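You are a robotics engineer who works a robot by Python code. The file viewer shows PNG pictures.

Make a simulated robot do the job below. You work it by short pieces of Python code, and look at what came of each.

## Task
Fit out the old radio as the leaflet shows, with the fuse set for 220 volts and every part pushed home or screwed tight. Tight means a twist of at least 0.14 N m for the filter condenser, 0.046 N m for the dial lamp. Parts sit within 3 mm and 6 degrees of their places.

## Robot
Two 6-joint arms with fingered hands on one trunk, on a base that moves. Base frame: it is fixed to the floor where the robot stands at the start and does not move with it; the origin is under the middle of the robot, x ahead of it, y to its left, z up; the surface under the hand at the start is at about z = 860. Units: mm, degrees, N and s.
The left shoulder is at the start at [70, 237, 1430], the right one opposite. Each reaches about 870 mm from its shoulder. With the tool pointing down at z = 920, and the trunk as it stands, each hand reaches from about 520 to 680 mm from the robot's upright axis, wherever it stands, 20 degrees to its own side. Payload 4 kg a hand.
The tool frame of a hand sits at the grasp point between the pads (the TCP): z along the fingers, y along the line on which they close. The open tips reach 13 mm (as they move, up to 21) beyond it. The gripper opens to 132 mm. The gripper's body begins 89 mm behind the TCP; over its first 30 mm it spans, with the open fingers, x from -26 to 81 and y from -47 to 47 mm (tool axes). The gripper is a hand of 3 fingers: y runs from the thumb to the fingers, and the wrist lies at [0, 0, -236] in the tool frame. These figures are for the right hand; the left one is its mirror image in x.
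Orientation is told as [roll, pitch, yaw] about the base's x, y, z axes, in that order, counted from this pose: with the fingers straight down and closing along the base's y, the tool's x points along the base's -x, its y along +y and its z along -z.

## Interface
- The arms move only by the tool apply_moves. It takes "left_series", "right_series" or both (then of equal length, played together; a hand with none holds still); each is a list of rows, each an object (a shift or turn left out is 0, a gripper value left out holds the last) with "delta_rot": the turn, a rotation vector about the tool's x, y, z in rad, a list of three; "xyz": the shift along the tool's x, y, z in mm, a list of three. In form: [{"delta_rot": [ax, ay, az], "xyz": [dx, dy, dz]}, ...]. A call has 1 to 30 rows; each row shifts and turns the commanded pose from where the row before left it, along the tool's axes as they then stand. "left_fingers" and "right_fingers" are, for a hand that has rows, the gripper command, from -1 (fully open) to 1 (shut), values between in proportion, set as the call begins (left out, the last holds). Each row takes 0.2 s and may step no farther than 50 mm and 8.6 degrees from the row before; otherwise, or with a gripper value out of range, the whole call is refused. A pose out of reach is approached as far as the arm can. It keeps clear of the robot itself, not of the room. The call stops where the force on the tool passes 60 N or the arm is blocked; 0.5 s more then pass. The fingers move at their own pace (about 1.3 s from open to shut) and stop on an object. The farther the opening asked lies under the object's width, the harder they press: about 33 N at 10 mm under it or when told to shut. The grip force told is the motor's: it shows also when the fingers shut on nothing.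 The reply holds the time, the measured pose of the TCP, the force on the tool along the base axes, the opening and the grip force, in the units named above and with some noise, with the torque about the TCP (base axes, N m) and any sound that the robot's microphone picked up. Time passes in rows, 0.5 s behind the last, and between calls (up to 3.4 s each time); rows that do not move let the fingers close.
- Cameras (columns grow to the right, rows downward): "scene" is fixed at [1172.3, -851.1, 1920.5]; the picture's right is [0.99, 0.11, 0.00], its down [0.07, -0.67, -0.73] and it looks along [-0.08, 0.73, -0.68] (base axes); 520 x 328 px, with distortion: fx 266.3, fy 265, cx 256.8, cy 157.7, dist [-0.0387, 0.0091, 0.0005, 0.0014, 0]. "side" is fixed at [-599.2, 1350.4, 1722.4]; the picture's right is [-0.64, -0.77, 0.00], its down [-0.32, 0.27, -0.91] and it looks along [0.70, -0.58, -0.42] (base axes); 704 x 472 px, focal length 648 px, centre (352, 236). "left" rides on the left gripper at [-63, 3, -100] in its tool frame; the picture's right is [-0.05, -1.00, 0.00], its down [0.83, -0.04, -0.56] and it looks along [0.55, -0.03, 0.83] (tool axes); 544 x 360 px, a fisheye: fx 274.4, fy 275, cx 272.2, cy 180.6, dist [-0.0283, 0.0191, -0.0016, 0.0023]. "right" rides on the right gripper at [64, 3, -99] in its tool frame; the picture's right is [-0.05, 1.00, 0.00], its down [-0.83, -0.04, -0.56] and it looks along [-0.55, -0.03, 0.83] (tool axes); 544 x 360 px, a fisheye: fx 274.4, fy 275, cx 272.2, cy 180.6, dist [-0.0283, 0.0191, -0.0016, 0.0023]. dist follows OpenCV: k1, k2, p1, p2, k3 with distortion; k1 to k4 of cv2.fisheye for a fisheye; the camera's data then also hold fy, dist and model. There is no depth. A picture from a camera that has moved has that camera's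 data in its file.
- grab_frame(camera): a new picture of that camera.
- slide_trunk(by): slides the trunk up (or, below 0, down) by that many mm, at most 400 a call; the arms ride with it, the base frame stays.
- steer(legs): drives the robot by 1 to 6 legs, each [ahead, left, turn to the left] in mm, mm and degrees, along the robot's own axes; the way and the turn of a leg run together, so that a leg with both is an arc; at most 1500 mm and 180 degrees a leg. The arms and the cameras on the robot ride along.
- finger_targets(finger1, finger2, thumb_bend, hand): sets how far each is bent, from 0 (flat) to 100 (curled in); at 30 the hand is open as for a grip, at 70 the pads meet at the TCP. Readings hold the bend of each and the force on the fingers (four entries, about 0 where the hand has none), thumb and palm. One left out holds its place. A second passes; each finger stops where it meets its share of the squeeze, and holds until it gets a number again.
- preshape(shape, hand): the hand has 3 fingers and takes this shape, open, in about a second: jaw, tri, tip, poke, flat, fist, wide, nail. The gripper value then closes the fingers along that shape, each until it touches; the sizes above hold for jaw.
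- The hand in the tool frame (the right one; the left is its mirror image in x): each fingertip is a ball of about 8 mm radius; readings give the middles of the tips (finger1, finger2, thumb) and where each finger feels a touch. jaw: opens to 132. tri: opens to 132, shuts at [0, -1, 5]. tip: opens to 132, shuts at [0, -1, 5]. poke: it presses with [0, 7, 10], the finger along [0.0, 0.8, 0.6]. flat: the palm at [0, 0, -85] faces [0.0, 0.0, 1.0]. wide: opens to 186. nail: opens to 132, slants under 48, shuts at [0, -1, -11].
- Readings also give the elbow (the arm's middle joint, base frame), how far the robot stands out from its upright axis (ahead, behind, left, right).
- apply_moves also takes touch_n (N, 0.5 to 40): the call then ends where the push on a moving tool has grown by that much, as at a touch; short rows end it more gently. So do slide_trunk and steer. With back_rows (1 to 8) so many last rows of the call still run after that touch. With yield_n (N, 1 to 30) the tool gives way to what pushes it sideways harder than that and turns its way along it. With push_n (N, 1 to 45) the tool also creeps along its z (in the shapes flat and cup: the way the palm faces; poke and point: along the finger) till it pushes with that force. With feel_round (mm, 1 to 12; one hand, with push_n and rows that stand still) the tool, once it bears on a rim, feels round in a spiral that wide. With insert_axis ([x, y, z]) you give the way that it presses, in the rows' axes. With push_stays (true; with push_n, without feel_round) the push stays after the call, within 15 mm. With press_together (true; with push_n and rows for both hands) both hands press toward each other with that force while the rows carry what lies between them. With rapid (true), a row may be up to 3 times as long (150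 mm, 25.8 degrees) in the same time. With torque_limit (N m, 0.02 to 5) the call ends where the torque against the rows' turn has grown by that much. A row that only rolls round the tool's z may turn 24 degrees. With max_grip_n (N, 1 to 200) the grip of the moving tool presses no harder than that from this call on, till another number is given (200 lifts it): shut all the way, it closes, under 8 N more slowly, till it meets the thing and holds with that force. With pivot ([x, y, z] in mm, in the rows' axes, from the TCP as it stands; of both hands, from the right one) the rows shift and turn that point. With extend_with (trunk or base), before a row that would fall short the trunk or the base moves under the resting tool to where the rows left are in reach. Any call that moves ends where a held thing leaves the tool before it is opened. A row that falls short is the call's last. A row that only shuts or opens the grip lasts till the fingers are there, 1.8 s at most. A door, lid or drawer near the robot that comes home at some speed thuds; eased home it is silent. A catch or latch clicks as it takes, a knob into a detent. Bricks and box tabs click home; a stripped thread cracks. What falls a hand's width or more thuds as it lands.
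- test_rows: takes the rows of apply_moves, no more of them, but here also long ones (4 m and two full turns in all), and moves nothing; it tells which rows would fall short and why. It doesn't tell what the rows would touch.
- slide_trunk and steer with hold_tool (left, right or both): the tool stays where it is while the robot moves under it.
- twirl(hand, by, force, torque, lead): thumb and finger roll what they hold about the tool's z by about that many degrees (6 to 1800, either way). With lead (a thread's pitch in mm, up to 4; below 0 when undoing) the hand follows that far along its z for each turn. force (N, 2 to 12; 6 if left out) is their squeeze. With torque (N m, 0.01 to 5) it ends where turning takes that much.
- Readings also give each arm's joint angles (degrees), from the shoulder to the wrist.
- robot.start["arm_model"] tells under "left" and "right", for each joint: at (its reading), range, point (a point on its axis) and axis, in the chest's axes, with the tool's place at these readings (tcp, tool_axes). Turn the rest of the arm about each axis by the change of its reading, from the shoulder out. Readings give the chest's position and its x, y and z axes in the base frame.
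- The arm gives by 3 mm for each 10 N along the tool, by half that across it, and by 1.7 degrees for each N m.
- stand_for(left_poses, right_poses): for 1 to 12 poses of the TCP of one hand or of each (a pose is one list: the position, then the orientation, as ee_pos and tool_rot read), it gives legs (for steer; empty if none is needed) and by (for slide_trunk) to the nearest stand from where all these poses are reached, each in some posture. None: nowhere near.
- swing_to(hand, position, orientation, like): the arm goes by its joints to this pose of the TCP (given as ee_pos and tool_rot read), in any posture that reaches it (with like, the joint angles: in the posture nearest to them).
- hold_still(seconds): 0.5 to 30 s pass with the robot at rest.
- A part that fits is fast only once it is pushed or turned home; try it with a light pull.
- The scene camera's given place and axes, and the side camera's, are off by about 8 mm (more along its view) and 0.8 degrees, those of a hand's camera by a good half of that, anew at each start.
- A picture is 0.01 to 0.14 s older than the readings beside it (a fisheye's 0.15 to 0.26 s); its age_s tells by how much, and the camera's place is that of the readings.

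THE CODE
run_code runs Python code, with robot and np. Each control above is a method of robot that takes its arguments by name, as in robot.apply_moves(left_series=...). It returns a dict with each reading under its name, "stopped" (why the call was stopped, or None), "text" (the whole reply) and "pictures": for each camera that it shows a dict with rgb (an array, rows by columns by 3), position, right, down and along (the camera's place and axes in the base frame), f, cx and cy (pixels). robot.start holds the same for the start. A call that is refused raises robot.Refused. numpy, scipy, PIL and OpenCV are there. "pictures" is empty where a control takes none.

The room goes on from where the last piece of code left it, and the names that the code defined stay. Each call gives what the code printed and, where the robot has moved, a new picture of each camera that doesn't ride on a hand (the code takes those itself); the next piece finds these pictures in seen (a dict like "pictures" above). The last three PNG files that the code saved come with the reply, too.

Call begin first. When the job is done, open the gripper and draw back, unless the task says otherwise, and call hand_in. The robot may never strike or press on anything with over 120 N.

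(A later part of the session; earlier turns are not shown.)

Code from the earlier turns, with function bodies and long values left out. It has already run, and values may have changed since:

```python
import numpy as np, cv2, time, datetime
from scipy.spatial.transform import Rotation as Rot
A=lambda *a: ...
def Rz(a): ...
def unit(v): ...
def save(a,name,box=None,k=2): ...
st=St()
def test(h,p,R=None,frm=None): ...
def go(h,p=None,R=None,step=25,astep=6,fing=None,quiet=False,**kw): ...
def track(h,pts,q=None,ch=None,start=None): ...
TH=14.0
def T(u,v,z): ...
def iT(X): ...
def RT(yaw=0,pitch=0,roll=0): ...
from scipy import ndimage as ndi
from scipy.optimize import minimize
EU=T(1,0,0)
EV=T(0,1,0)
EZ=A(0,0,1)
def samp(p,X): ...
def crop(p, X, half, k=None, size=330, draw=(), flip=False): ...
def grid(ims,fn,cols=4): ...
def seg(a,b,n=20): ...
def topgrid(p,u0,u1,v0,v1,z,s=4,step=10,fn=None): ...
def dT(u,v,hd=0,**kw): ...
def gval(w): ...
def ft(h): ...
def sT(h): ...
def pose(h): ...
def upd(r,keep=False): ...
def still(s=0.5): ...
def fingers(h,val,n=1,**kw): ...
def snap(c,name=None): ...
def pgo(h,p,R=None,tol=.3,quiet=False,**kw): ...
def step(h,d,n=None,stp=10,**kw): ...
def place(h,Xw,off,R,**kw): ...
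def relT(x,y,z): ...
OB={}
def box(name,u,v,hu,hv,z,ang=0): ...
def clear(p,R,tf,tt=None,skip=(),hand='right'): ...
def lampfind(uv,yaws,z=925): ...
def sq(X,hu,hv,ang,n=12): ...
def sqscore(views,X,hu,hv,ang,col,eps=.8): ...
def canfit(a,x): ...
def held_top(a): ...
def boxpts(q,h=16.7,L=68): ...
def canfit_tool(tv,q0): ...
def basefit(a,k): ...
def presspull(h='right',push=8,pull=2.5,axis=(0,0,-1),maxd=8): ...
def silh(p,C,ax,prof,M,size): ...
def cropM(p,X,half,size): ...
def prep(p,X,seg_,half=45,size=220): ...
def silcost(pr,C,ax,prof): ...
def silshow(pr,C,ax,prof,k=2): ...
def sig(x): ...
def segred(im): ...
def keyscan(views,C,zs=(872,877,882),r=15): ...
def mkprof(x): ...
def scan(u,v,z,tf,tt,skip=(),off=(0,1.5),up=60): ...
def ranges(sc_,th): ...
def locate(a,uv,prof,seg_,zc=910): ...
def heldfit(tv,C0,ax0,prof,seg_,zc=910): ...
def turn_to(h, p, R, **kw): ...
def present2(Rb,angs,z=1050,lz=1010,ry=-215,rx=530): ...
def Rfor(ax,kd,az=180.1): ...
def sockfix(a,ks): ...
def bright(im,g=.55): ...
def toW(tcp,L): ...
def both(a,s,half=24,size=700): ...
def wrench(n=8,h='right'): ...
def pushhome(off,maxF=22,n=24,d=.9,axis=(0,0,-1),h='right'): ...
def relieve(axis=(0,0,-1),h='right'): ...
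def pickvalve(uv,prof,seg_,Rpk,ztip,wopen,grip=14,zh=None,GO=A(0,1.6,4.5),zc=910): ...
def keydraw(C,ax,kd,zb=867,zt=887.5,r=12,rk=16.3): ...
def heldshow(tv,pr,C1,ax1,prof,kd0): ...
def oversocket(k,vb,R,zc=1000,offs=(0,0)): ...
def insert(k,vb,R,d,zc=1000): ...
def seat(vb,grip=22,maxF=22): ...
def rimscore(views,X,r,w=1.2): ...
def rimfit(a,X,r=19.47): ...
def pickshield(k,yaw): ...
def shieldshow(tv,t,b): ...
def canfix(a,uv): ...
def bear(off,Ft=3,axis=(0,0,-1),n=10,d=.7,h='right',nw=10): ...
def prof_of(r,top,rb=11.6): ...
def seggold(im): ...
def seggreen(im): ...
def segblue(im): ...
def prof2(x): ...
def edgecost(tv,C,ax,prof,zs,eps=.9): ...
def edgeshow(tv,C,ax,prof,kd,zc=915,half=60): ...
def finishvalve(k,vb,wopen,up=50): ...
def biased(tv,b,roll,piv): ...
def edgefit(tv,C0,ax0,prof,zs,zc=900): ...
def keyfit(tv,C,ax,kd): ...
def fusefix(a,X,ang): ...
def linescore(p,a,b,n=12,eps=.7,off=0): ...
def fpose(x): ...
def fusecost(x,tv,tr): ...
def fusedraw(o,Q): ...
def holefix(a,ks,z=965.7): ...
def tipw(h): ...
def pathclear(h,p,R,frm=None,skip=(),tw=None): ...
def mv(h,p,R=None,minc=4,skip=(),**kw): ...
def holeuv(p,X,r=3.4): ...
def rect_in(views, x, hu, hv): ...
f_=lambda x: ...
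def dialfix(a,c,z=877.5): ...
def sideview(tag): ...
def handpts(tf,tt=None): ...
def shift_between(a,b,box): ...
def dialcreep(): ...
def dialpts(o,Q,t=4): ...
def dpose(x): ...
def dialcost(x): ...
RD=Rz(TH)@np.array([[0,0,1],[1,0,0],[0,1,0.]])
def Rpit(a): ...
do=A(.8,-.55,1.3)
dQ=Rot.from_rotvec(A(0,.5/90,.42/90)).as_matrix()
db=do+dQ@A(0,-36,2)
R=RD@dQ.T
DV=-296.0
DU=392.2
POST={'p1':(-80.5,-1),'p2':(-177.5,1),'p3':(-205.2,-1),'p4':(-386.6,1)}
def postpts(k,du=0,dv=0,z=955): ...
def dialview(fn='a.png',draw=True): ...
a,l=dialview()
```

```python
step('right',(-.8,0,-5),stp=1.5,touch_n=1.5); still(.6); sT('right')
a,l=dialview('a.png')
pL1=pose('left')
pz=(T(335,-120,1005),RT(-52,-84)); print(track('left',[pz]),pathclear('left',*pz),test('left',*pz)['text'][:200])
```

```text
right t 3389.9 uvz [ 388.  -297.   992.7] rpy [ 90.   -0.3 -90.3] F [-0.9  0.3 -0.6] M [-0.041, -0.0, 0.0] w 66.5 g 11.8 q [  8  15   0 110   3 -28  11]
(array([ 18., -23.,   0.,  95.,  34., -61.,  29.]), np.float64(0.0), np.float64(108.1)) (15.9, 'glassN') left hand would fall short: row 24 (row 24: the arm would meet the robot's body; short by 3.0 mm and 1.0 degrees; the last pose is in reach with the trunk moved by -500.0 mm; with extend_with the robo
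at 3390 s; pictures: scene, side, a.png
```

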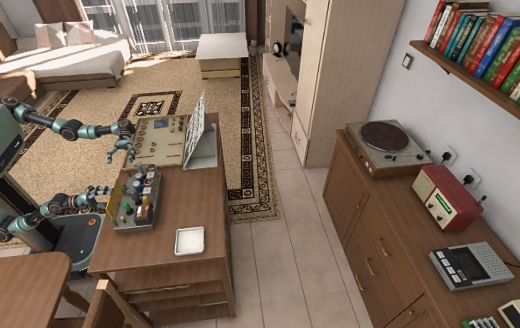

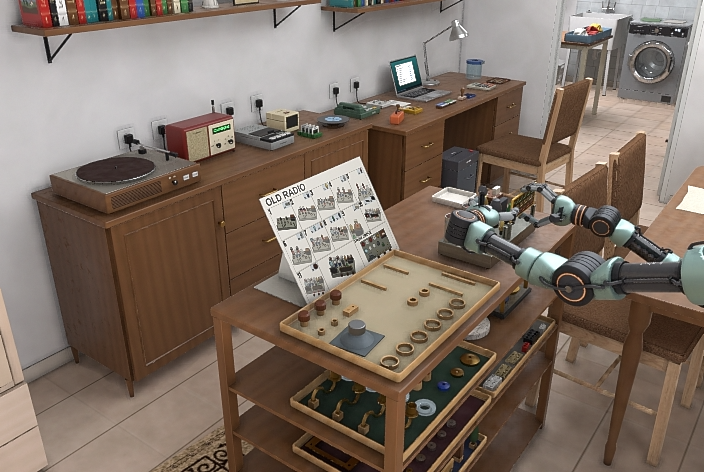

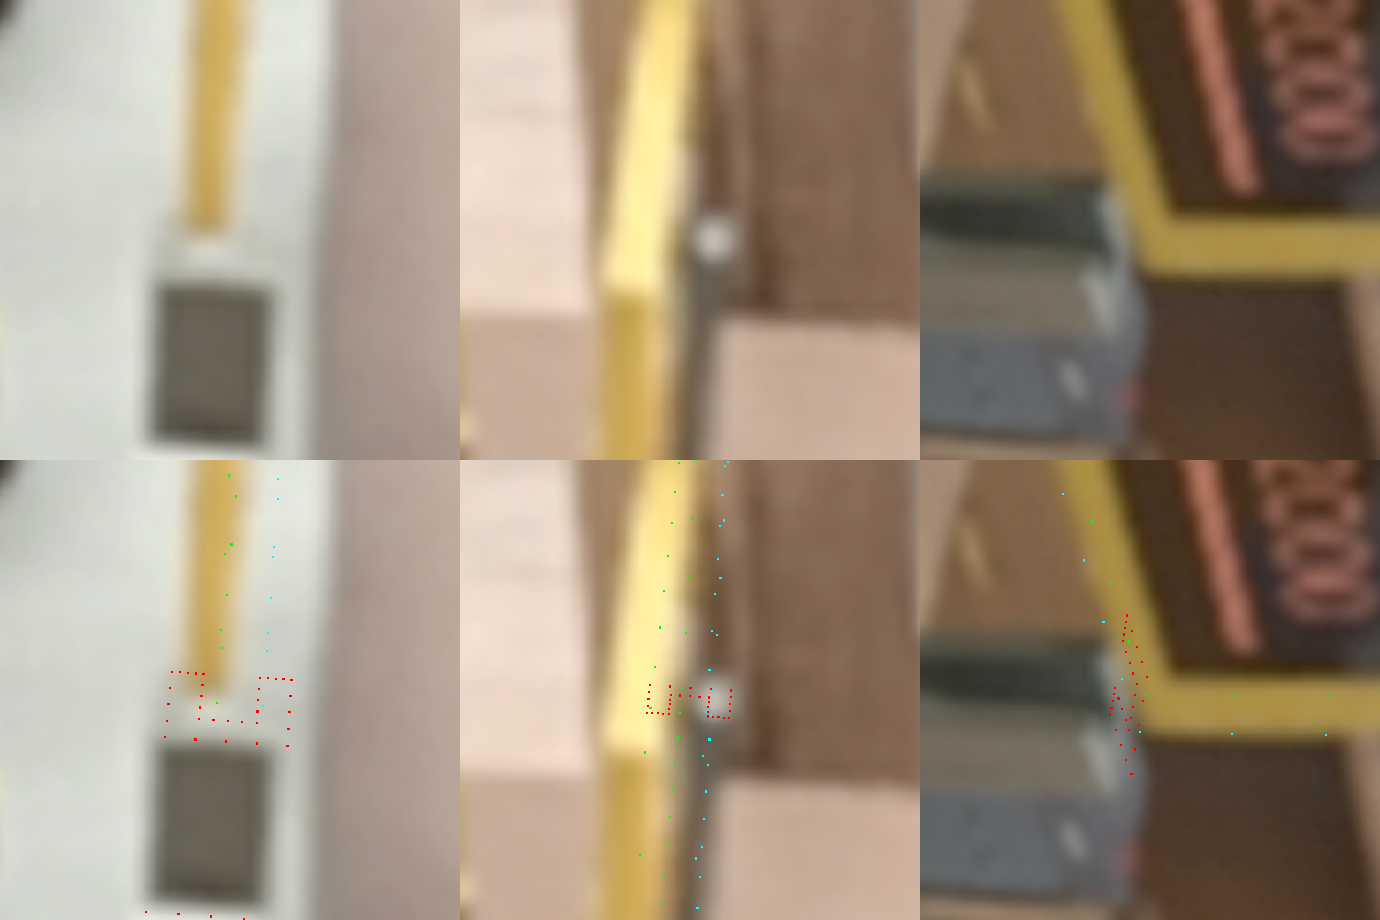

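```python
def edge1(prof_,x,lo,hi,sign):
    g=np.gradient(ndi.gaussian_filter1d(prof_,3))*sign; m=(x>lo)&(x<hi); g=np.where(m,g,0); w=np.maximum(g-.5*g.max(),0); return float((x*w).sum()/w.sum())
def dialmeas(a,l,zlo=957.5):
    x=np.arange(-12,12,.1); pr=lambda p,O,D,zs:np.mean([samp(p,O+EZ*z+np.outer(x,D))[0] for z in zs],0)
    g=pr(l,T(DU,-202.4,0),EU,np.arange(945,951,1.)).mean(1); pc=(edge1(g,x,-9,-1,-1)+edge1(g,x,1,9,1))/2
    c=[]
    for z0 in(zlo+3,zlo+25):
        y=pr(l,T(DU,-206,0),EU,np.arange(z0,z0+8,1.)); y=y[:,0]-y[:,2]; w=np.maximum(y-(y.max()*.5+y.min()*.5),0); c.append((x*w).sum()/w.sum())
    sight=T(DU,-386,0)-a['position']; sight[2]=0; sight=unit(sight); D=np.cross(EZ,sight)
    g=pr(a,T(DU,-386,0),D,np.arange(935,950,1.)); e=np.linalg.norm(np.gradient(ndi.gaussian_filter1d(g,3,axis=0),axis=0),axis=1)
    def pk(lo,hi):
        m=(x>lo)&(x<hi); e2=np.where(m,e,0); w=np.maximum(e2-.6*e2.max(),0); return (x*w).sum()/w.sum()
    pn,pf=pk(-9,-3),pk(5,11)
    y=pr(a,T(DU,-386,0),D,np.arange(zlo+3,zlo+12,1.)); de=edge1(y[:,1]-y[:,2],x,-5,3,1)
    return dict(du=round(float(c[0]-pc),2),lean=round(float(np.degrees((c[1]-c[0])/22)),2),c=round(float(de-pn-4.7),2),pw=round(float(pf-pn),2),D=iT(D).round(2)[:2])
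print(dialmeas(a,l))
for it in range(5):
    still(.6); a=snap('right'); l=snap('left'); m=dialmeas(a,l); print(m)
    if abs(m['du'])<.25: break
    step('right',(-m['du'],0,0))
a,l=dialview('a.png')
```

```text
{'du': 0.97, 'lean': -0.66, 'c': -1.98, 'pw': 11.15, 'D': array([0.82, 0.58])}
{'du': 0.96, 'lean': -0.69, 'c': -1.7, 'pw': 11.46, 'D': array([0.82, 0.58])}
{'du': 0.08, 'lean': -0.59, 'c': -0.99, 'pw': 12.74, 'D': array([0.82, 0.58])}
at 3392 s; pictures: scene, side, a.png
```

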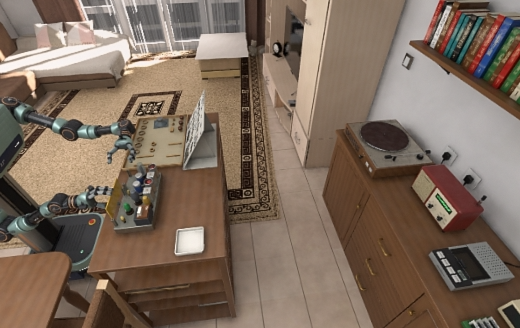

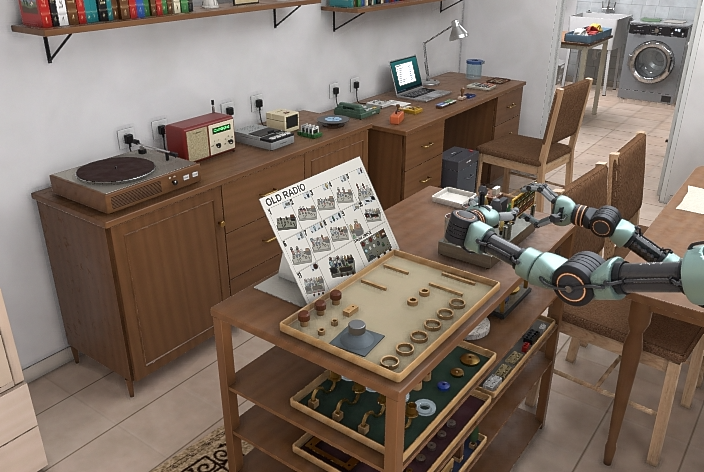

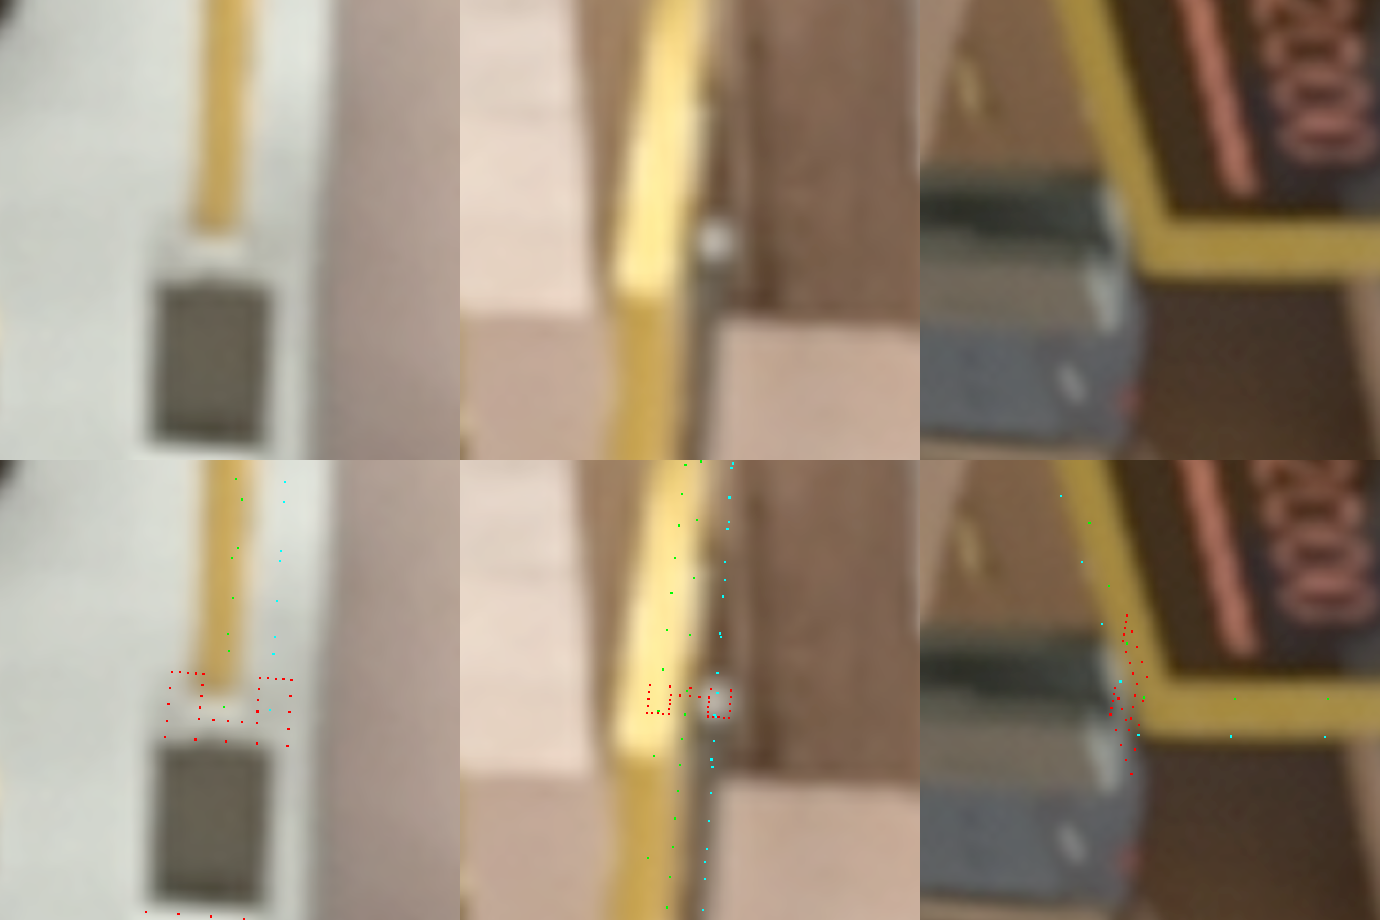

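```python
step('right',(0,.3,0)); F0,M0=wrench(8); print(F0,M0)
def dstep(n,lim=1.5,d=.7):
    for i in range(n):
        step('right',(0,0,-d)); still(.6); F=iT(st.r['right_mean force'])-F0; tp,tR=pose('right'); print(i,F.round(1),iT(tp+tR@db).round(1),st.r['right_width'])
        if F[2]>lim or np.linalg.norm(F[:2])>2.5: 
            F1,M1=wrench(8); print('dF',F1-F0,'dM',(M1-M0)*1000); return False
    return True
ok=dstep(12)
a,l=dialview('a.png'); print(dialmeas(a,l))
```

```text
[-0.06 -0.1  -1.19] [-0.01  0.01 -0.01]
0 [ 0.1 -0.1 -0.3] [ 390.6 -295.1  955.7] 66.5
1 [-0.   0.   0.1] [ 390.6 -295.1  955.4] 66.5
2 [ 0.5 -0.1  0.1] [ 390.6 -295.2  955. ] 66.5
3 [0.1 0.3 0.3] [ 390.8 -295.3  954.2] 66.5
4 [-0.1  0.3 -0.2] [ 390.8 -295.3  953.5] 66.5
5 [0.2 0.1 0.2] [ 390.8 -295.3  952.8] 66.5
6 [0.1 0.3 0.2] [ 391.1 -295.6  952.1] 66.5
7 [ 0.8  0.3 -0.1] [ 390.5 -295.3  951.3] 66.5
8 [ 0.9 -0.1 -0.1] [ 390.5 -295.3  950.6] 66.5
9 [ 0.3 -0.2  0.1] [ 390.5 -295.4  950. ] 66.5
10 [1.2 0.1 0. ] [ 390.3 -295.2  949.2] 66.5
11 [1.5 0.3 0.3] [ 390.3 -295.2  948.5] 66.5
{'du': -0.72, 'lean': -0.6, 'c': -0.06, 'pw': 13.44, 'D': array([0.81, 0.58])}
at 3408 s; pictures: scene, side, a.png
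```

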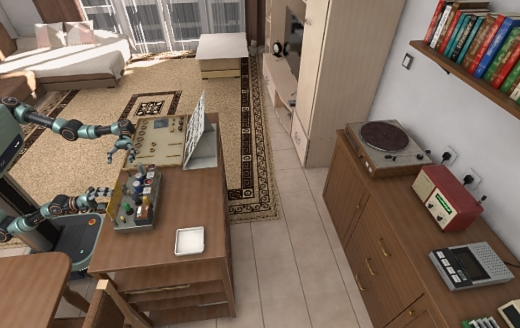

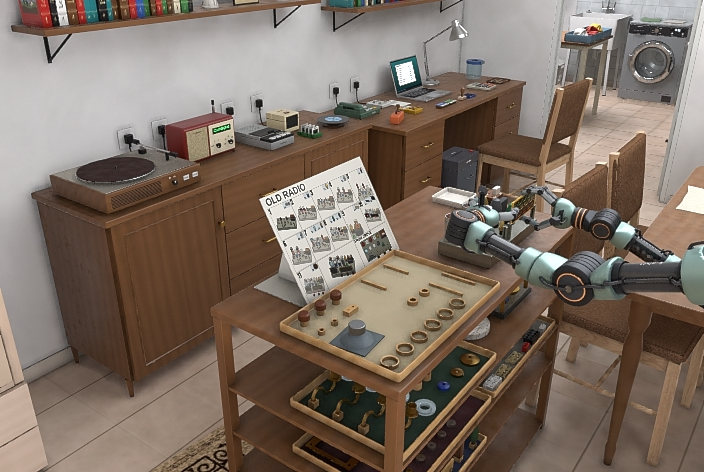

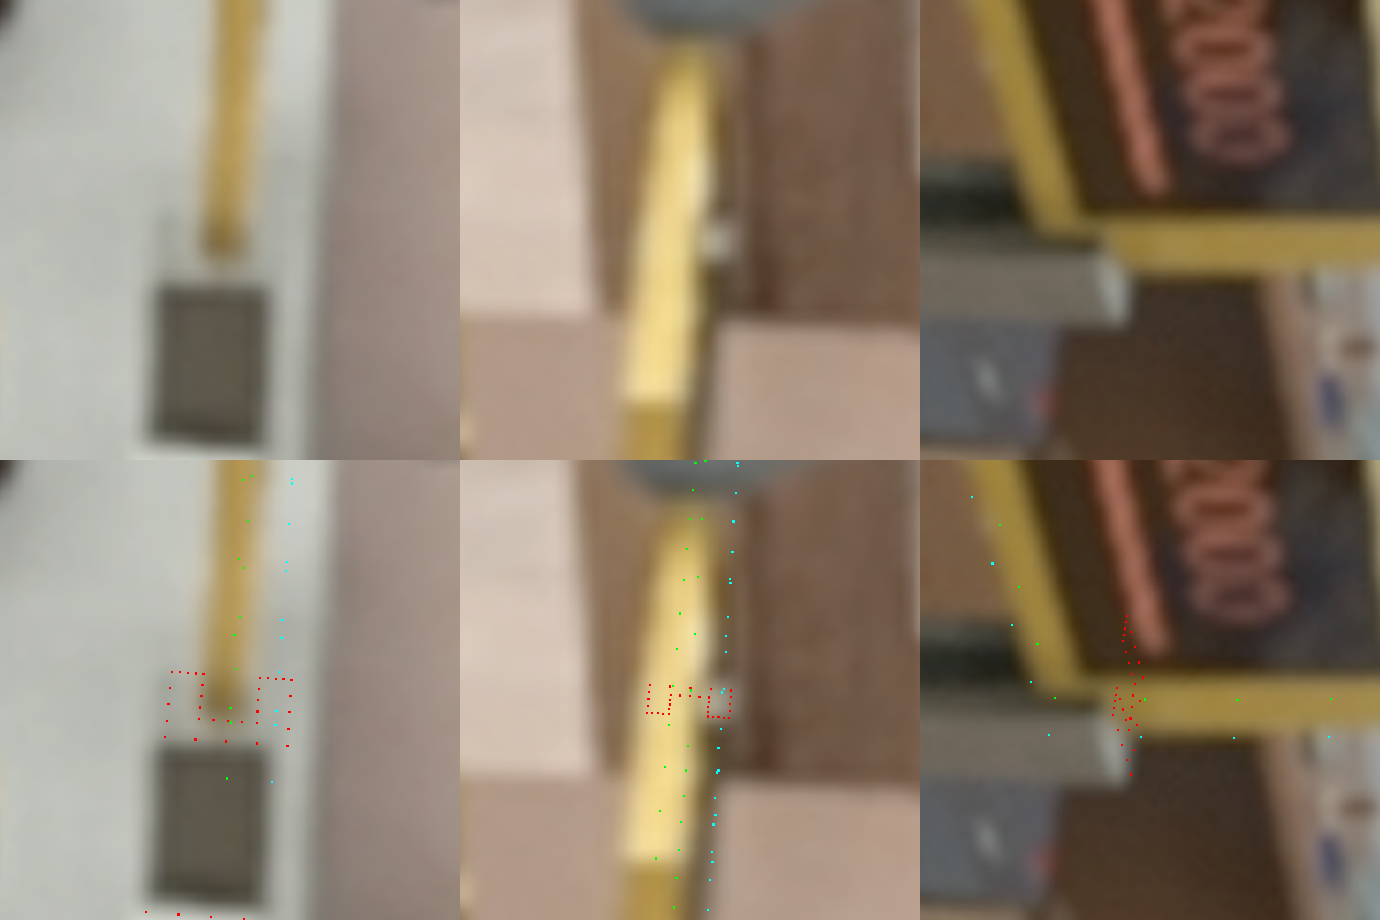

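```python
OB['chassis']=('b',466,-238,85,165,905.4,0)
tp,tR=pose('right'); print([(z,clear(tp+A(0,0,z-948.5),tR,41,43.7,('p3','p4'))) for z in(935,930,927,924,921)])
def slide_down(off,ztarget,lim=2.5,d=1.6,gain=.45,h='right'):
    for i in range(60):
        still(.5); F=iT(st.r[h+'_mean force'])-F0; tp,tR=pose(h); z=(tp+tR@off)[2]
        if i%3==0 or F[2]>lim: print(i,F.round(1),iT(tp+tR@off).round(1),st.r[h+'_width'],st.r[h+'_finger forces'])
        if F[2]>lim or np.linalg.norm(F[:2])>5: return False
        if z<ztarget+.3: return True
        lat=np.where(np.abs(F[:2])>.7,F[:2]*gain,0); r=step(h,(lat[0],lat[1],-min(d,z-ztarget)))
        if 'heard' in r['text']: return 'snap'
ok=slide_down(db,927); print(ok); ft('right')
l=snap('left'); a=snap('right'); grid([crop(l,T(385,-290,940),75,size=700),crop(a,T(388,-296,920),60,size=700)],'a.png',2)
```

```text
[(935, (10.9, 'chassis')), (930, (6.0, 'chassis')), (927, (3.1, 'chassis')), (924, (0.2, 'chassis')), (921, (-2.7, 'chassis'))]
0 [ 1.7 -0.4  0.4] [ 390.  -295.2  948.4] 66.5 [5.9, 5.8, 0.1, 0.0, 12.4, 0.0]
3 [-0.3  0.1 -0.1] [ 391.  -295.1  943.5] 66.5 [5.7, 5.8, 0.1, 0.0, 12.6, 0.0]
6 [-0.2  0.   0.2] [ 391.4 -295.1  938.6] 66.5 [5.7, 5.7, 0.0, 0.1, 12.7, 0.0]
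9 [ 0.1 -0.1  0.1] [ 391.6 -295.2  934.3] 66.5 [5.6, 5.7, 0.0, 0.0, 12.7, 0.0]
12 [ 0.2 -0.3 -0.2] [ 391.5 -295.4  929.2] 66.5 [5.7, 5.6, 0.0, 0.0, 12.7, 0.0]
True
 w 66.5 g 11.9 tips [[11.0, 41.0, 4.1], [-11.9, 41.0, 4.7], [-0.2, -43.7, 3.9]] ff [5.8, 5.7, 0.0, 0.0, 12.7, 0.1] {'right_touch': [[12.1, 34.9, 5.4], [-11.6, 35.0, 5.0], [0.3, -37.2, 4.1]]}
at 3423 s; pictures: scene, side, a.png
```

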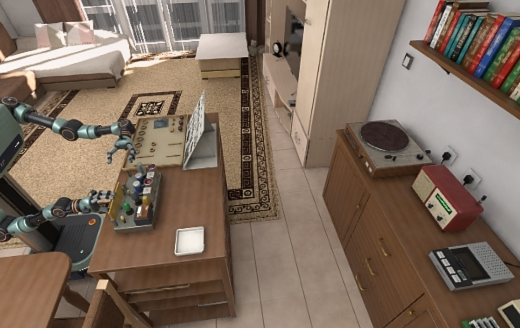

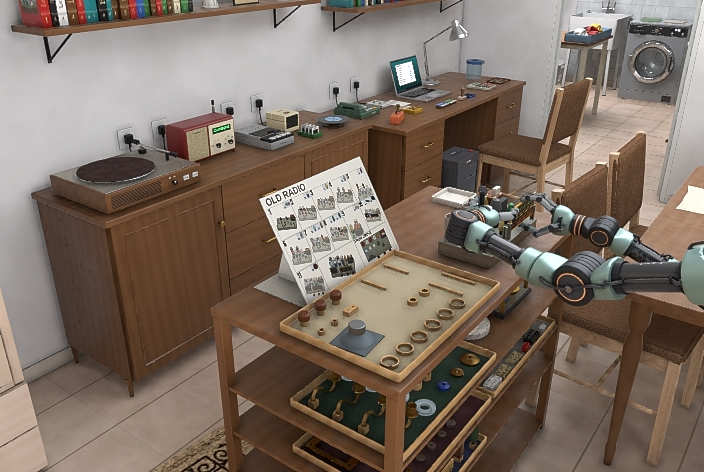

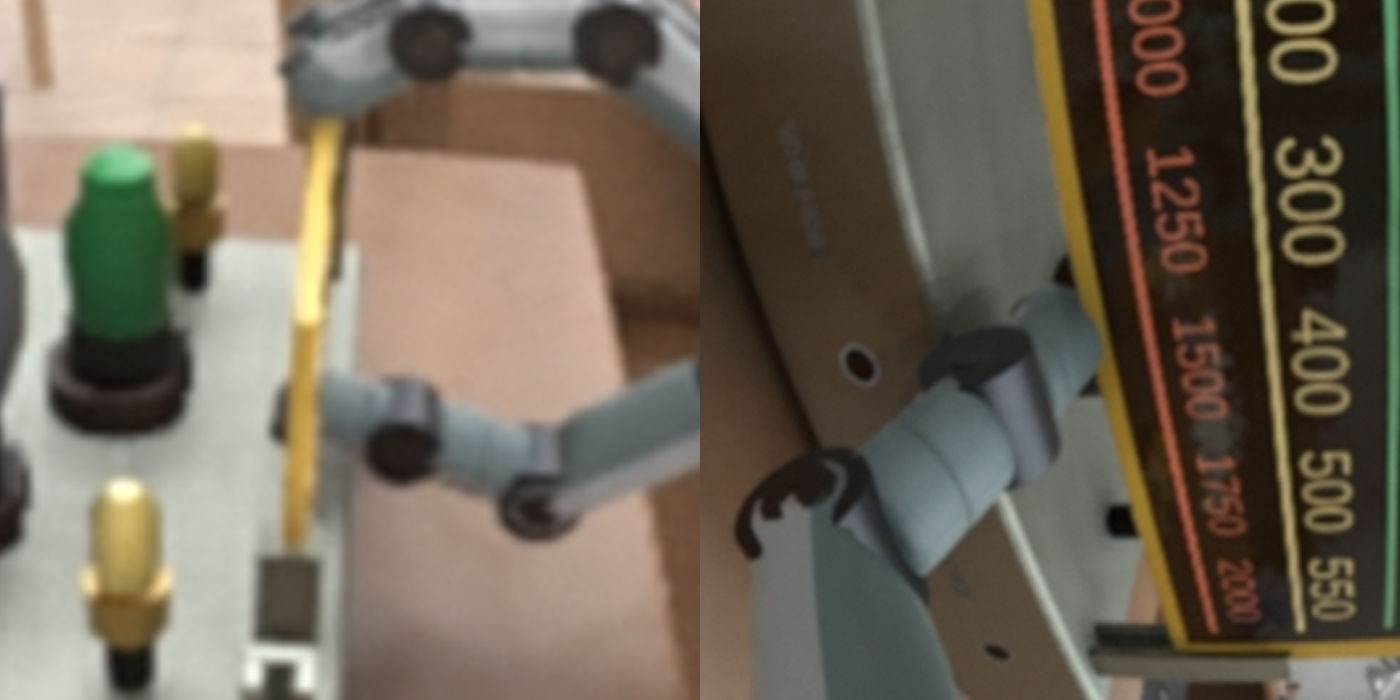

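```python
fingers('right',gval(73),n=3); still(1); ft('right'); print(iT(st.r['right_mean force']))
for i in range(4):
    step('right',(0,0,-.7)); still(.5); F=iT(st.r['right_mean force']); print(F)
    if F[2]>-.3: break
for i in range(14):
    r=step('right',(-1,0,0),stp=.35); still(.5); print(i,iT(st.r['right_mean force']),st.r['right_finger forces'])
r=step('right',(-25,0,4),stp=3,touch_n=3); still(); sT('right')
l=snap('left'); a=snap('right'); dr=[np.vstack([seg(T(DU-2,DV+sv*90,905.4),T(DU-2,DV+sv*90,977.4)) for sv in(-1,1)]+[seg(T(DU-2,DV-90,z),T(DU-2,DV+90,z),40) for z in(905.4,977.4)])]
grid([crop(l,T(385,-290,940),75,size=700,draw=dr),crop(a,T(388,-320,940),80,size=700,draw=dr)],'a.png',2)
```

```text
w 72.7 g 0.0 tips [[11.9, 43.9, 4.6], [-12.3, 44.1, 4.8], [0.1, -46.1, 4.3]] ff [0.0, 0.0, 0.0, 0.0, 1.2, 0.1] {'right_touch': [None, None, [-0.6, -39.5, 4.6]]}
[-0.07 -0.25 -1.2 ]
[-0.24 -0.25 -1.41]
[-0.05 -0.28 -0.04]
0 [-0.41 -0.72  0.02] [0.0, 0.1, 0.1, 0.1, 2.8, 0.1]
1 [0.26 0.25 0.43] [0.0, 0.2, 0.0, 0.1, 2.8, 0.1]
2 [ 1.04  0.11 -0.82] [0.0, 0.0, 0.0, 0.0, 1.5, 0.1]
3 [-0.06  0.07 -1.32] [0.1, 0.0, 0.1, 0.1, 1.5, 0.0]
4 [-0.26 -0.22 -1.32] [0.0, 0.0, 0.1, 0.0, 1.2, 0.1]
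5 [-0.22  0.24 -1.63] [0.0, 0.0, 0.0, 0.0, 1.1, 0.0]
6 [-0.65 -0.46 -0.44] [0.1, 0.1, 0.0, 0.0, 1.9, 0.0]
7 [-0.59  0.07 -0.73] [0.0, 0.1, 0.0, 0.0, 1.1, 0.0]
8 [-0.56 -0.12 -1.56] [0.0, 0.0, 0.1, 0.0, 1.8, 0.0]
9 [-2.27  0.1  -1.39] [0.0, 0.0, 0.0, 0.0, 2.0, 0.1]
10 [-0.54  0.37  0.55] [0.0, 0.0, 0.1, 0.0, 0.3, 0.1]
11 [-0.07 -0.18  0.04] [0.0, 0.0, 0.1, 0.0, 0.0, 0.0]
12 [-0.04 -0.19  0.14] [0.0, 0.1, 0.0, 0.0, 0.0, 0.0]
13 [ 0.22 -0.3   0.09] [0.0, 0.0, 0.0, 0.0, 0.0, 0.0]
right t 3449.8 uvz [ 349.4 -295.8  965.8] rpy [ 90.   -0.3 -90.3] F [-0.5 -0.2  0.2] M [0.0, 0.0, -0.05] w 72.1 g 0.1 q [  0  16   0 114  -2 -24  17]
at 3450 s; pictures: scene, side, a.png
```

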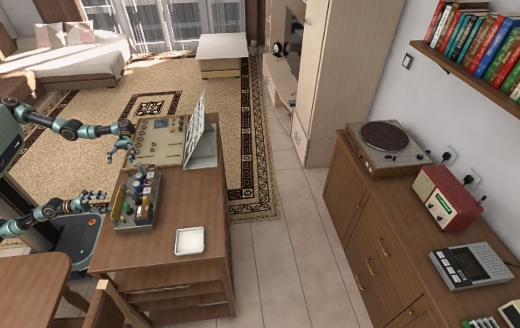

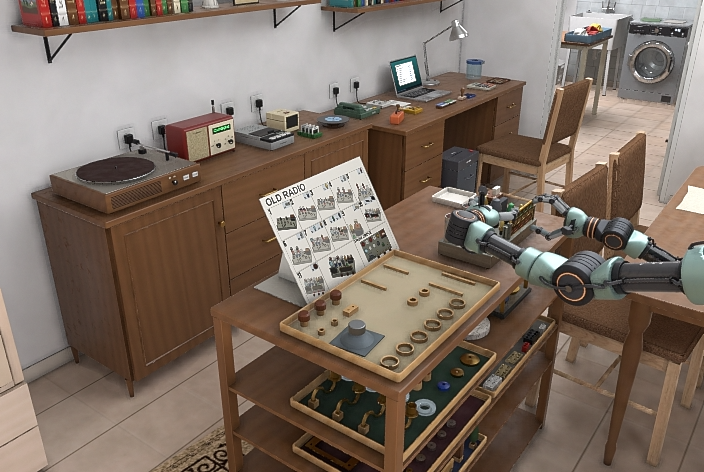

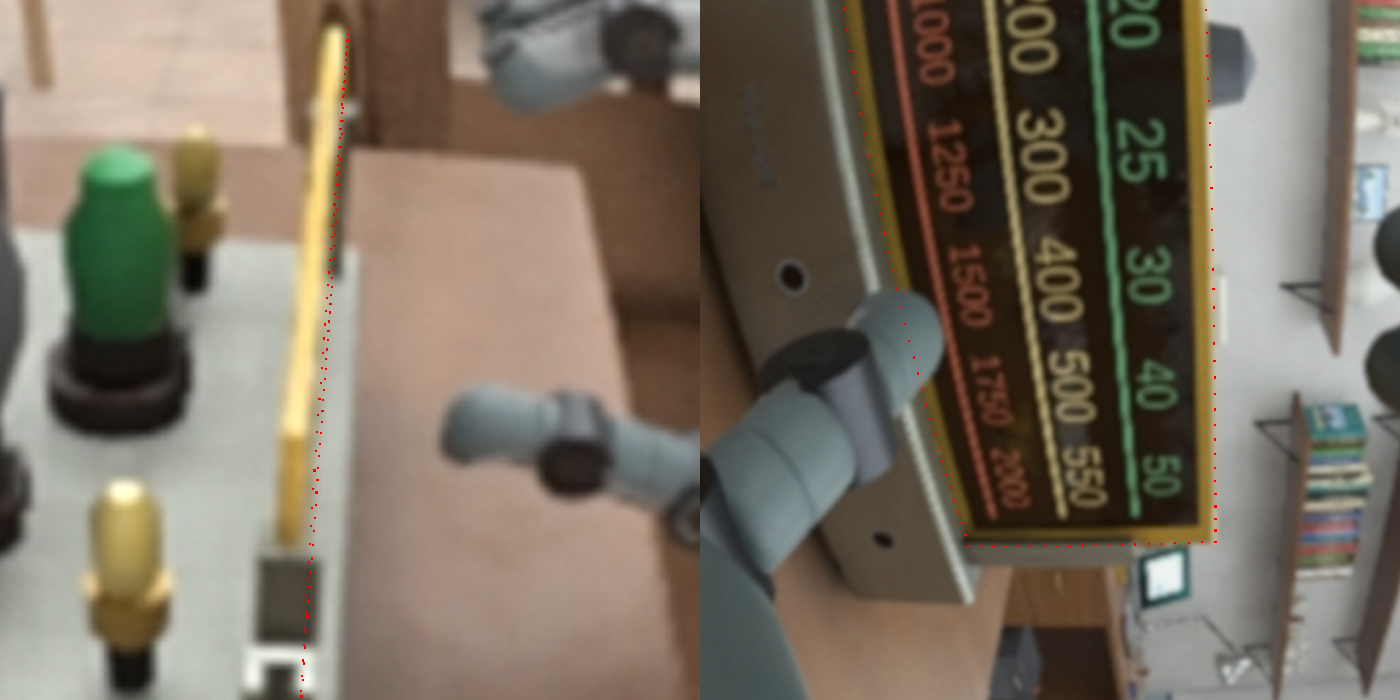

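```python
box('dial',DU,DV,2,90,977.5)
mv('right',T(300,-290,1000),RD); mv('left',T(330,20,1055),RT(-75,-82)); mv('left',relT(480,100,1040),RT(-75,-82))
mv('right',relT(570,-290,1000),Rpit(60))
upd(robot.slide_trunk(by=120,hold_tool='both')); 
mv('right',relT(540,-290,1000),Rpit(30))
upd(robot.slide_trunk(by=100,hold_tool='both')); sT('right'); sT('left'); print(st.r['trunk travel left (down, up)'])
RR=Rz(TH)@np.array([[-1,0,0],[0,0,1],[0,1,0.]]); print(np.linalg.det(RR))
for x_ in(480,520,560):
  for az in(0,-10):
    pr_=(relT(x_,-20,980),Rz(az)@RR); pl_=(relT(x_,15,980),Rz(az)@RT(-90,-90))
    print(x_,az,track('right',[(relT(500,-250,1000),Rz(-40)@RR),pr_]),track('left',[pl_]))
```

```text
right t 3470.8 uvz [ 253.1 -265.7  999.8] rpy [ 29.9  -0.1 -90.3] F [ 0.2 -0.6 -0.3] M [0.012, 0.007, 0.0] w 72.3 g 0.0 q [  5   8   0 113   6 -88   3]
left t 3470.8 uvz [ 187.7  122.2 1040.3] rpy [ -0.5 -82.1 -74.5] F [ 0.2 -0.1 -1.1] M [-0.01, 0.002, 0.0] w 81.5 g 0.1 q [  0  18   0  90 100 -76   2]
[-846.0, 94.0]
1.0
480 0 (array([  16.,    1.,    0.,   57.,   91.,  -90., -107.]), np.float64(24.4), np.float64(0.1)) (array([ 17.,   2.,   0.,  55.,  92., -92., -17.]), np.float64(23.3), np.float64(0.2))
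480 -10 (array([   8.,    1.,    0.,   68.,   93.,  -80., -104.]), np.float64(24.0), np.float64(0.1)) (array([  29.,    2.,    0.,   38.,   87., -101.,  -24.]), np.float64(14.2), np.float64(0.2))
520 0 (array([  27.,    1.,    0.,   41.,   91.,  -90., -112.]), np.float64(24.2), np.float64(0.2)) (array([ 28.,   2.,   0.,  38.,  91., -92., -23.]), np.float64(23.0), np.float64(0.1))
520 -10 (array([  16.,    1.,    0.,   57.,   94.,  -80., -107.]), np.float64(23.9), np.float64(0.1)) (array([ 48.,   1.,   0.,   4.,  84., -99., -39.]), np.float64(2.1), np.float64(14.4))
560 0 (array([  48.,    1.,    0.,    4.,   90.,  -90., -128.]), np.float64(1.6), np.float64(7.2)) (array([ 48.,   2.,   0.,   3.,  90., -92., -38.]), np.float64(1.3), np.float64(12.9))
560 -10 (array([  26.,    1.,    0.,   41.,   94.,  -81., -112.]), np.float64(23.8), np.float64(0.2)) (array([  37.,    1.,    0.,   31.,   86., -100.,  -23.]), np.float64(14.8), np.float64(43.9))
at 3471 s; pictures: scene, side
```

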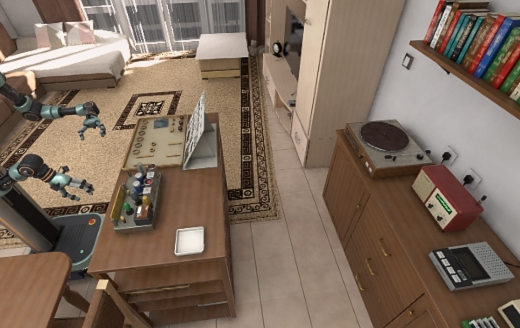

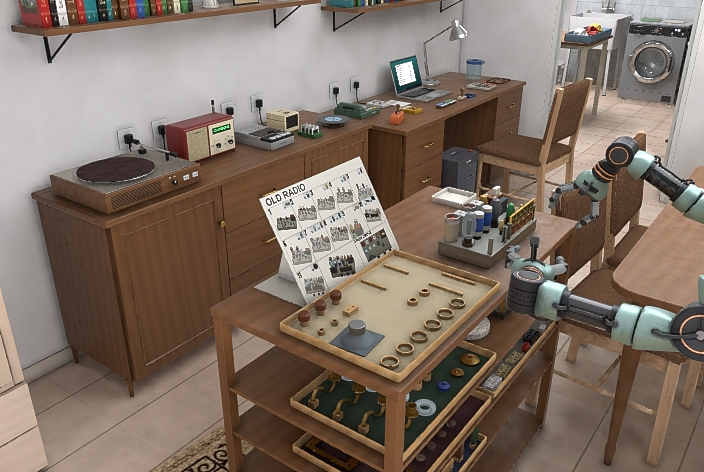

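```python
mv('right',relT(540,-280,1140),Rpit(70)); mv('left',relT(470,200,1040),RT(-84,-55))
p,R_=pose('right'); print([clear(p+T(260,dv,0),R_,44,46) for dv in(0,100,200)])
dT(-200,200); dT(-30,200); sT('right'); sT('left')
fingers('left',gval(90),n=4)
mv('left',T(470,440,965),RT(-84,0)); sT('left'); l=snap('left','S1')
mv('left',T(477,460,965),RT(-84,0)); l2=snap('left','S2')
mv('left',T(477,438,965),RT(-130,0)); l3=snap('left','S3')
grid([topgrid(p,415,540,375,500,869,s=5,step=10) for p in(l,l2,l3)],'a.png',3)
```

```text
[(93.7, 'greyN'), (91.7, 'glassN'), (85.9, 'glassN')]
base [-246.6  140.7   14. ]
base uv [-205.24  196.18]
base [-75.6 186.9  13.4]
base uv [-28.14 199.64]
right t 3482.5 uvz [ 511.5  -80.9 1138.2] rpy [ 70.    0.2 -90.4] F [-0.5 -0.6  0.1] M [-0.01, 0.002, -0.02] w 72.3 g 0.0 q [-12  10   0 134   1 -52   9]
left t 3482.5 uvz [ 443.7  398.7 1040.7] rpy [  0.4 -55.1 -85.1] F [-0.  -0.5  0.4] M [-0.01, 0.002, 0.03] w 81.5 g 0.1 q [  7  32   0  95  88 -90  13]
left t 3487.8 uvz [469.9 439.9 965.4] rpy [  0.   0. -84.] F [-0.2 -0.4 -0.3] M [0.015, 0.017, 0.04] w 89.5 g 0.0 q [  17    4    0   96    5 -113    7]
at 3492 s; pictures: scene, side, a.png
```

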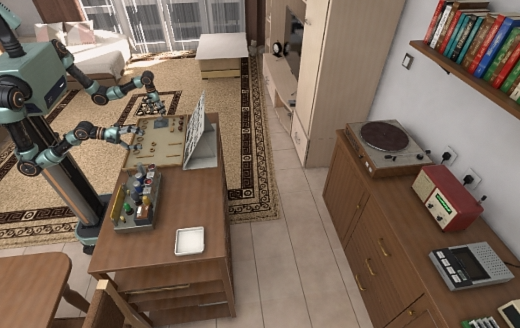

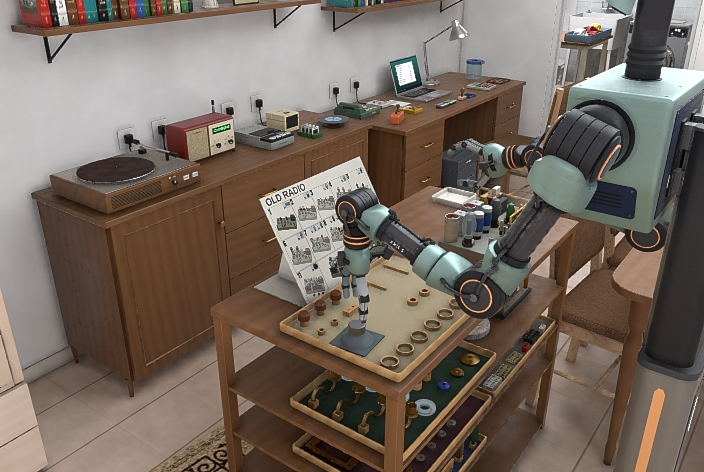

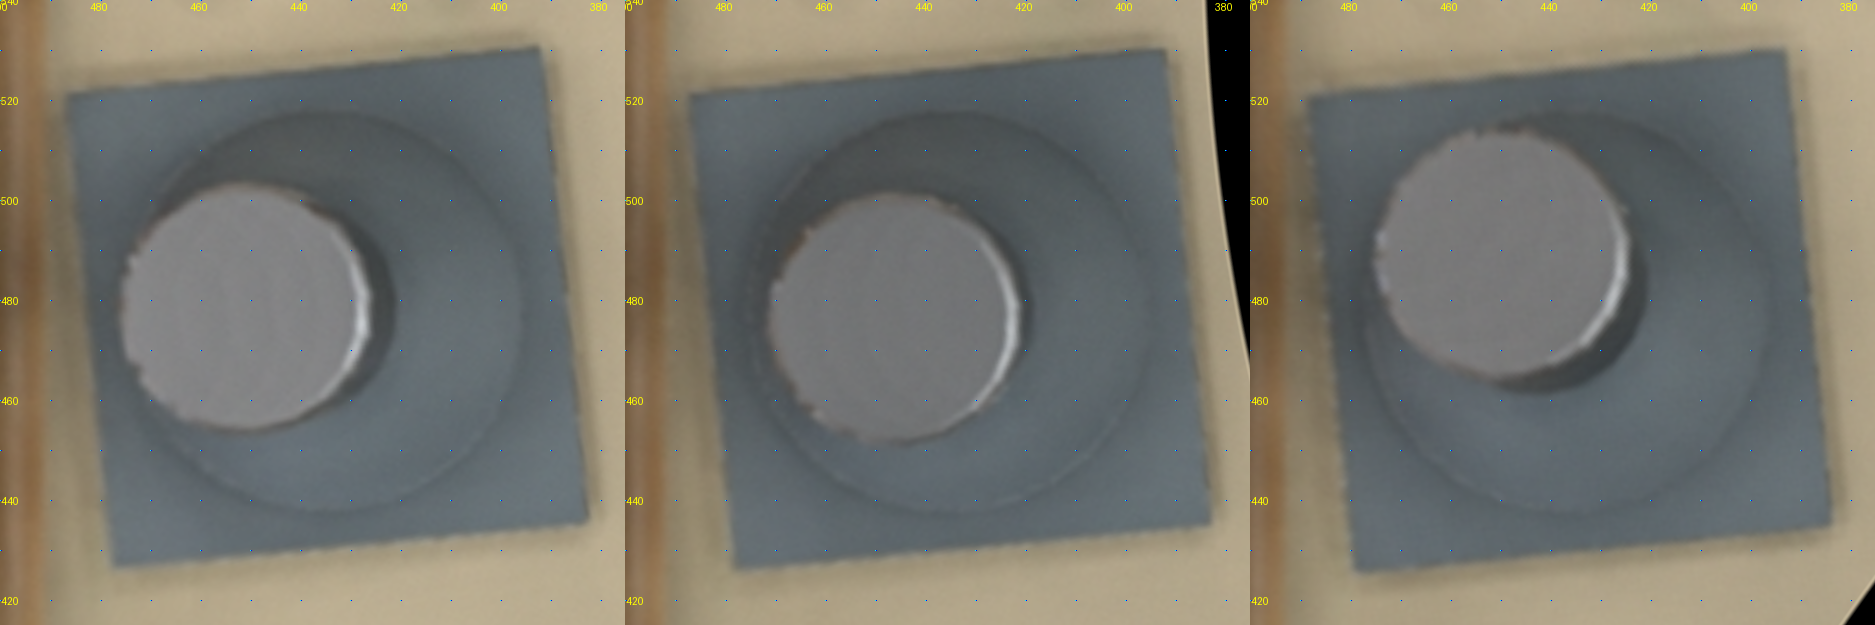

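```python
del OB['mag'],OB['spk']
def spkfix(l,x0):
    f_=lambda x:-sqscore([l],T(x[0],x[1],869),47.6,47.6,x[2],A(-1,-.3,.8))
    x0=A(x0); return minimize(f_,x0,method='Nelder-Mead',options=dict(initial_simplex=x0+np.vstack([np.zeros(3),np.eye(3)]),xatol=.02)).x
RL=RT(-84.4); fingers('left',gval(54),n=4)
mv('left',T(477.3,434.6,935),RL); l=snap('left'); xs=spkfix(l,(478.5,434.6,5.6)); print(xs)
RL=RT(-90+xs[2]); Pg=T(xs[0],xs[1],905.5)-RL@A(0,.8,0)
pgo('left',Pg+A(0,0,22),RL,quiet=True)
r=go('left',Pg,RL,step=3,touch_n=2.5,quiet=True); still(); sT('left')
if not r['stopped']:
    FL0,ML0=wrench(6,'left'); tcpL=pose('left')
    fingers('left',1,n=3,max_grip_n=20); still(2); ft('left'); sT('left')
    step('left',(0,0,6),stp=1.5); F1,M1=wrench(6,'left'); print(F1-FL0,M1-ML0); ft('left')
    step('left',(0,0,50),stp=6); still(); l0=snap('left'); save(l0,'a.png')
```

```text
[477.89 434.89   5.65]
left t 3500.4 uvz [477.4 434.9 905.5] rpy [  0.    0.  -84.3] F [-0.5 -0.1  0.1] M [-0.029, -0.034, 0.01] w 53.7 g 0.1 q [  16    2    0   86    3 -102    6]
 w 31.6 g 18.7 tips [[-12.4, 21.1, 5.2], [11.4, 22.6, 4.7], [0.4, -25.2, 4.4]] ff [7.8, 8.8, 0.0, 0.0, 16.0, 0.0] {'left_touch': [[-8.6, 15.3, 4.6], [9.5, 17.9, 5.1], [1.0, -19.2, 4.2]]}
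left t 3507.4 uvz [477.5 435.1 905.6] rpy [  0.    0.  -84.3] F [-0.  1.  0.] M [0.005, -0.022, 0.02] w 31.6 g 18.7 q [  16    3    0   86    3 -102    6]
[ 0.12  0.36 -2.5 ] [-0.   -0.01  0.  ]
 w 31.6 g 20.1 tips [[-12.4, 21.1, 5.2], [11.4, 22.6, 4.7], [0.4, -25.2, 4.4]] ff [8.8, 9.0, 0.0, 0.0, 17.3, 0.0] {'left_touch': [[-9.9, 16.4, 4.7], [9.5, 18.3, 4.5], [1.1, -19.3, 4.1]]}
at 3514 s; pictures: scene, side, a.png
```

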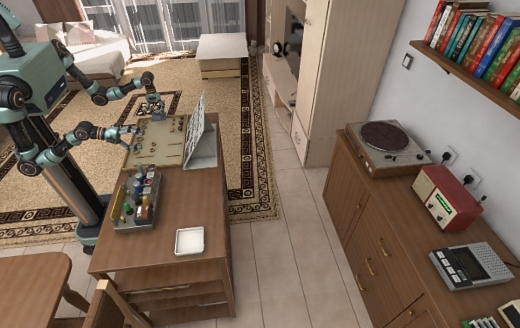

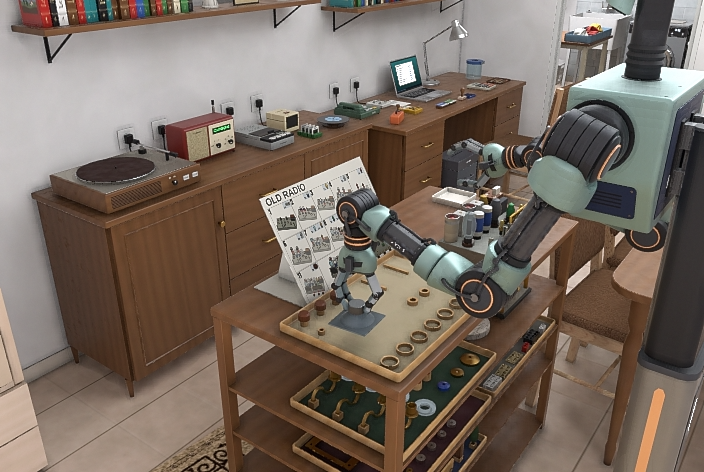

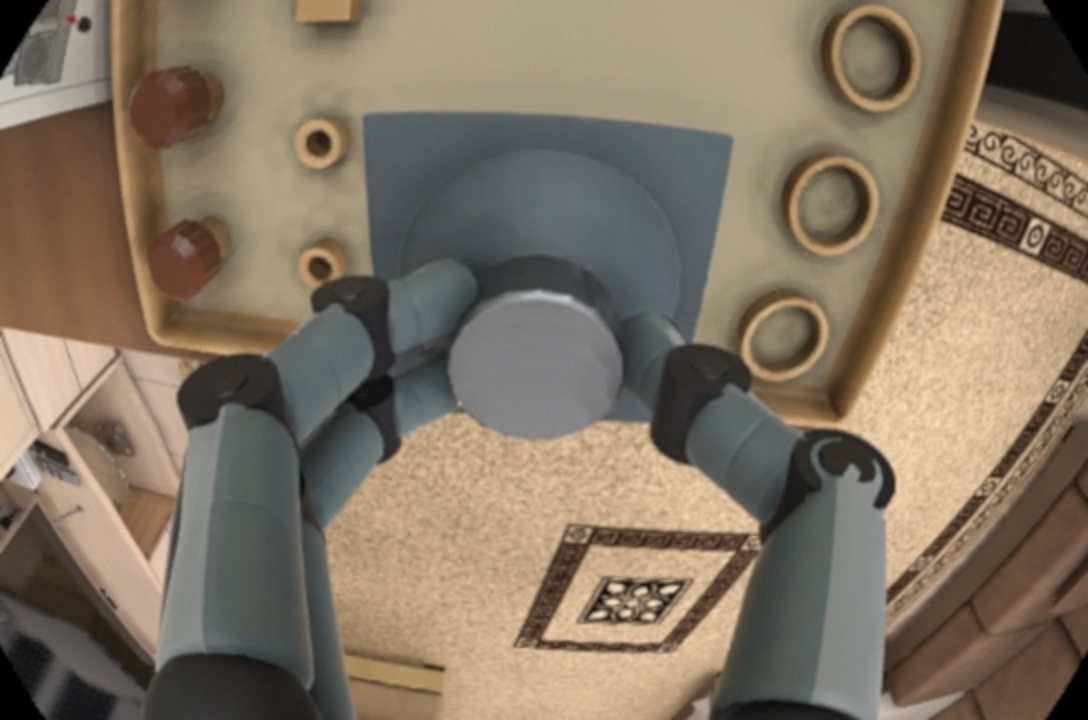

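```python
def spkcreep():
    l=snap('left'); print('creep',shift_between(l0,l,(200,62,345,110)),st.r['left_width'],st.r['left_gripper_force']); return l
pgo('left',T(465,380,985),RT(-90,-45),step=10,astep=4,quiet=True); spkcreep()
pgo('left',T(455,290,985),RT(-90,-90),step=10,astep=4); spkcreep()
dT(-30,320); 
pgo('left',relT(480,35,972),RT(-90,-90),step=10); still(2); l1=spkcreep(); ft('left')
fingers('right',gval(112),n=3)
p1_=(relT(520,-230,1060),Rz(30)@RD); p2_=(relT(480,-120,985),RR)
print(track('right',[p1_]),track('right',[p1_,p2_])); print(test('right',*p2_,frm=[p1_])['text'][:300]); print(pathclear('right',*p1_),pathclear('right',*p2_,frm=p1_))
save(l1,'a.png')
```

```text
creep (array([-3.21,  0.68], dtype=float32), 0.74) 31.7 20.1
left t 3520.9 uvz [455.1 290.2 984.8] rpy [-119.6  -90.    29.7] F [-0.2 -1.  -2.9] M [0.085, 0.01, 0.04] w 31.7 g 19.8 q [ 17  12   0  53 100 -97 -19]
Traceback (most recent call last):
  File "code203", line 5, in <module>
    pgo('left',T(455,290,985),RT(-90,-90),step=10,astep=4); spkcreep()
                                                            ~~~~~~~~^^
  File "code203", line 3, in spkcreep
    l=snap('left'); print('creep',shift_between(l0,l,(200,62,345,110)),st.r['left_width'],st.r['left_gripper_force']); return l
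                                  ~~~~~~~~~~~~~^^^^^^^^^^^^^^^^^^^^^^^
  File "code190", line 6, in shift_between
    W=np.eye(2,3,dtype=np.float32); c,W=cv2.findTransformECC(h(g(a)),h(g(b)),W,cv2.MOTION_TRANSLATION); return W[:,2].round(2),round(c,2)
                                        ~~~~~~~~~~~~~~~~~~~~^^^^^^^^^^^^^^^^^^^^^^^^^^^^^^^^^^^^^^^^^^
cv2.error: OpenCV(4.12.0) /io/opencv/modules/video/src/ecc.cpp:589: error: (-7:Iterations do not converge) The algorithm stopped before its convergence. The correlation is going to be minimized. Images may be uncorrelated or non-overlapped in function 'findTransformECC'
at 3521 s; pictures: scene, side
```

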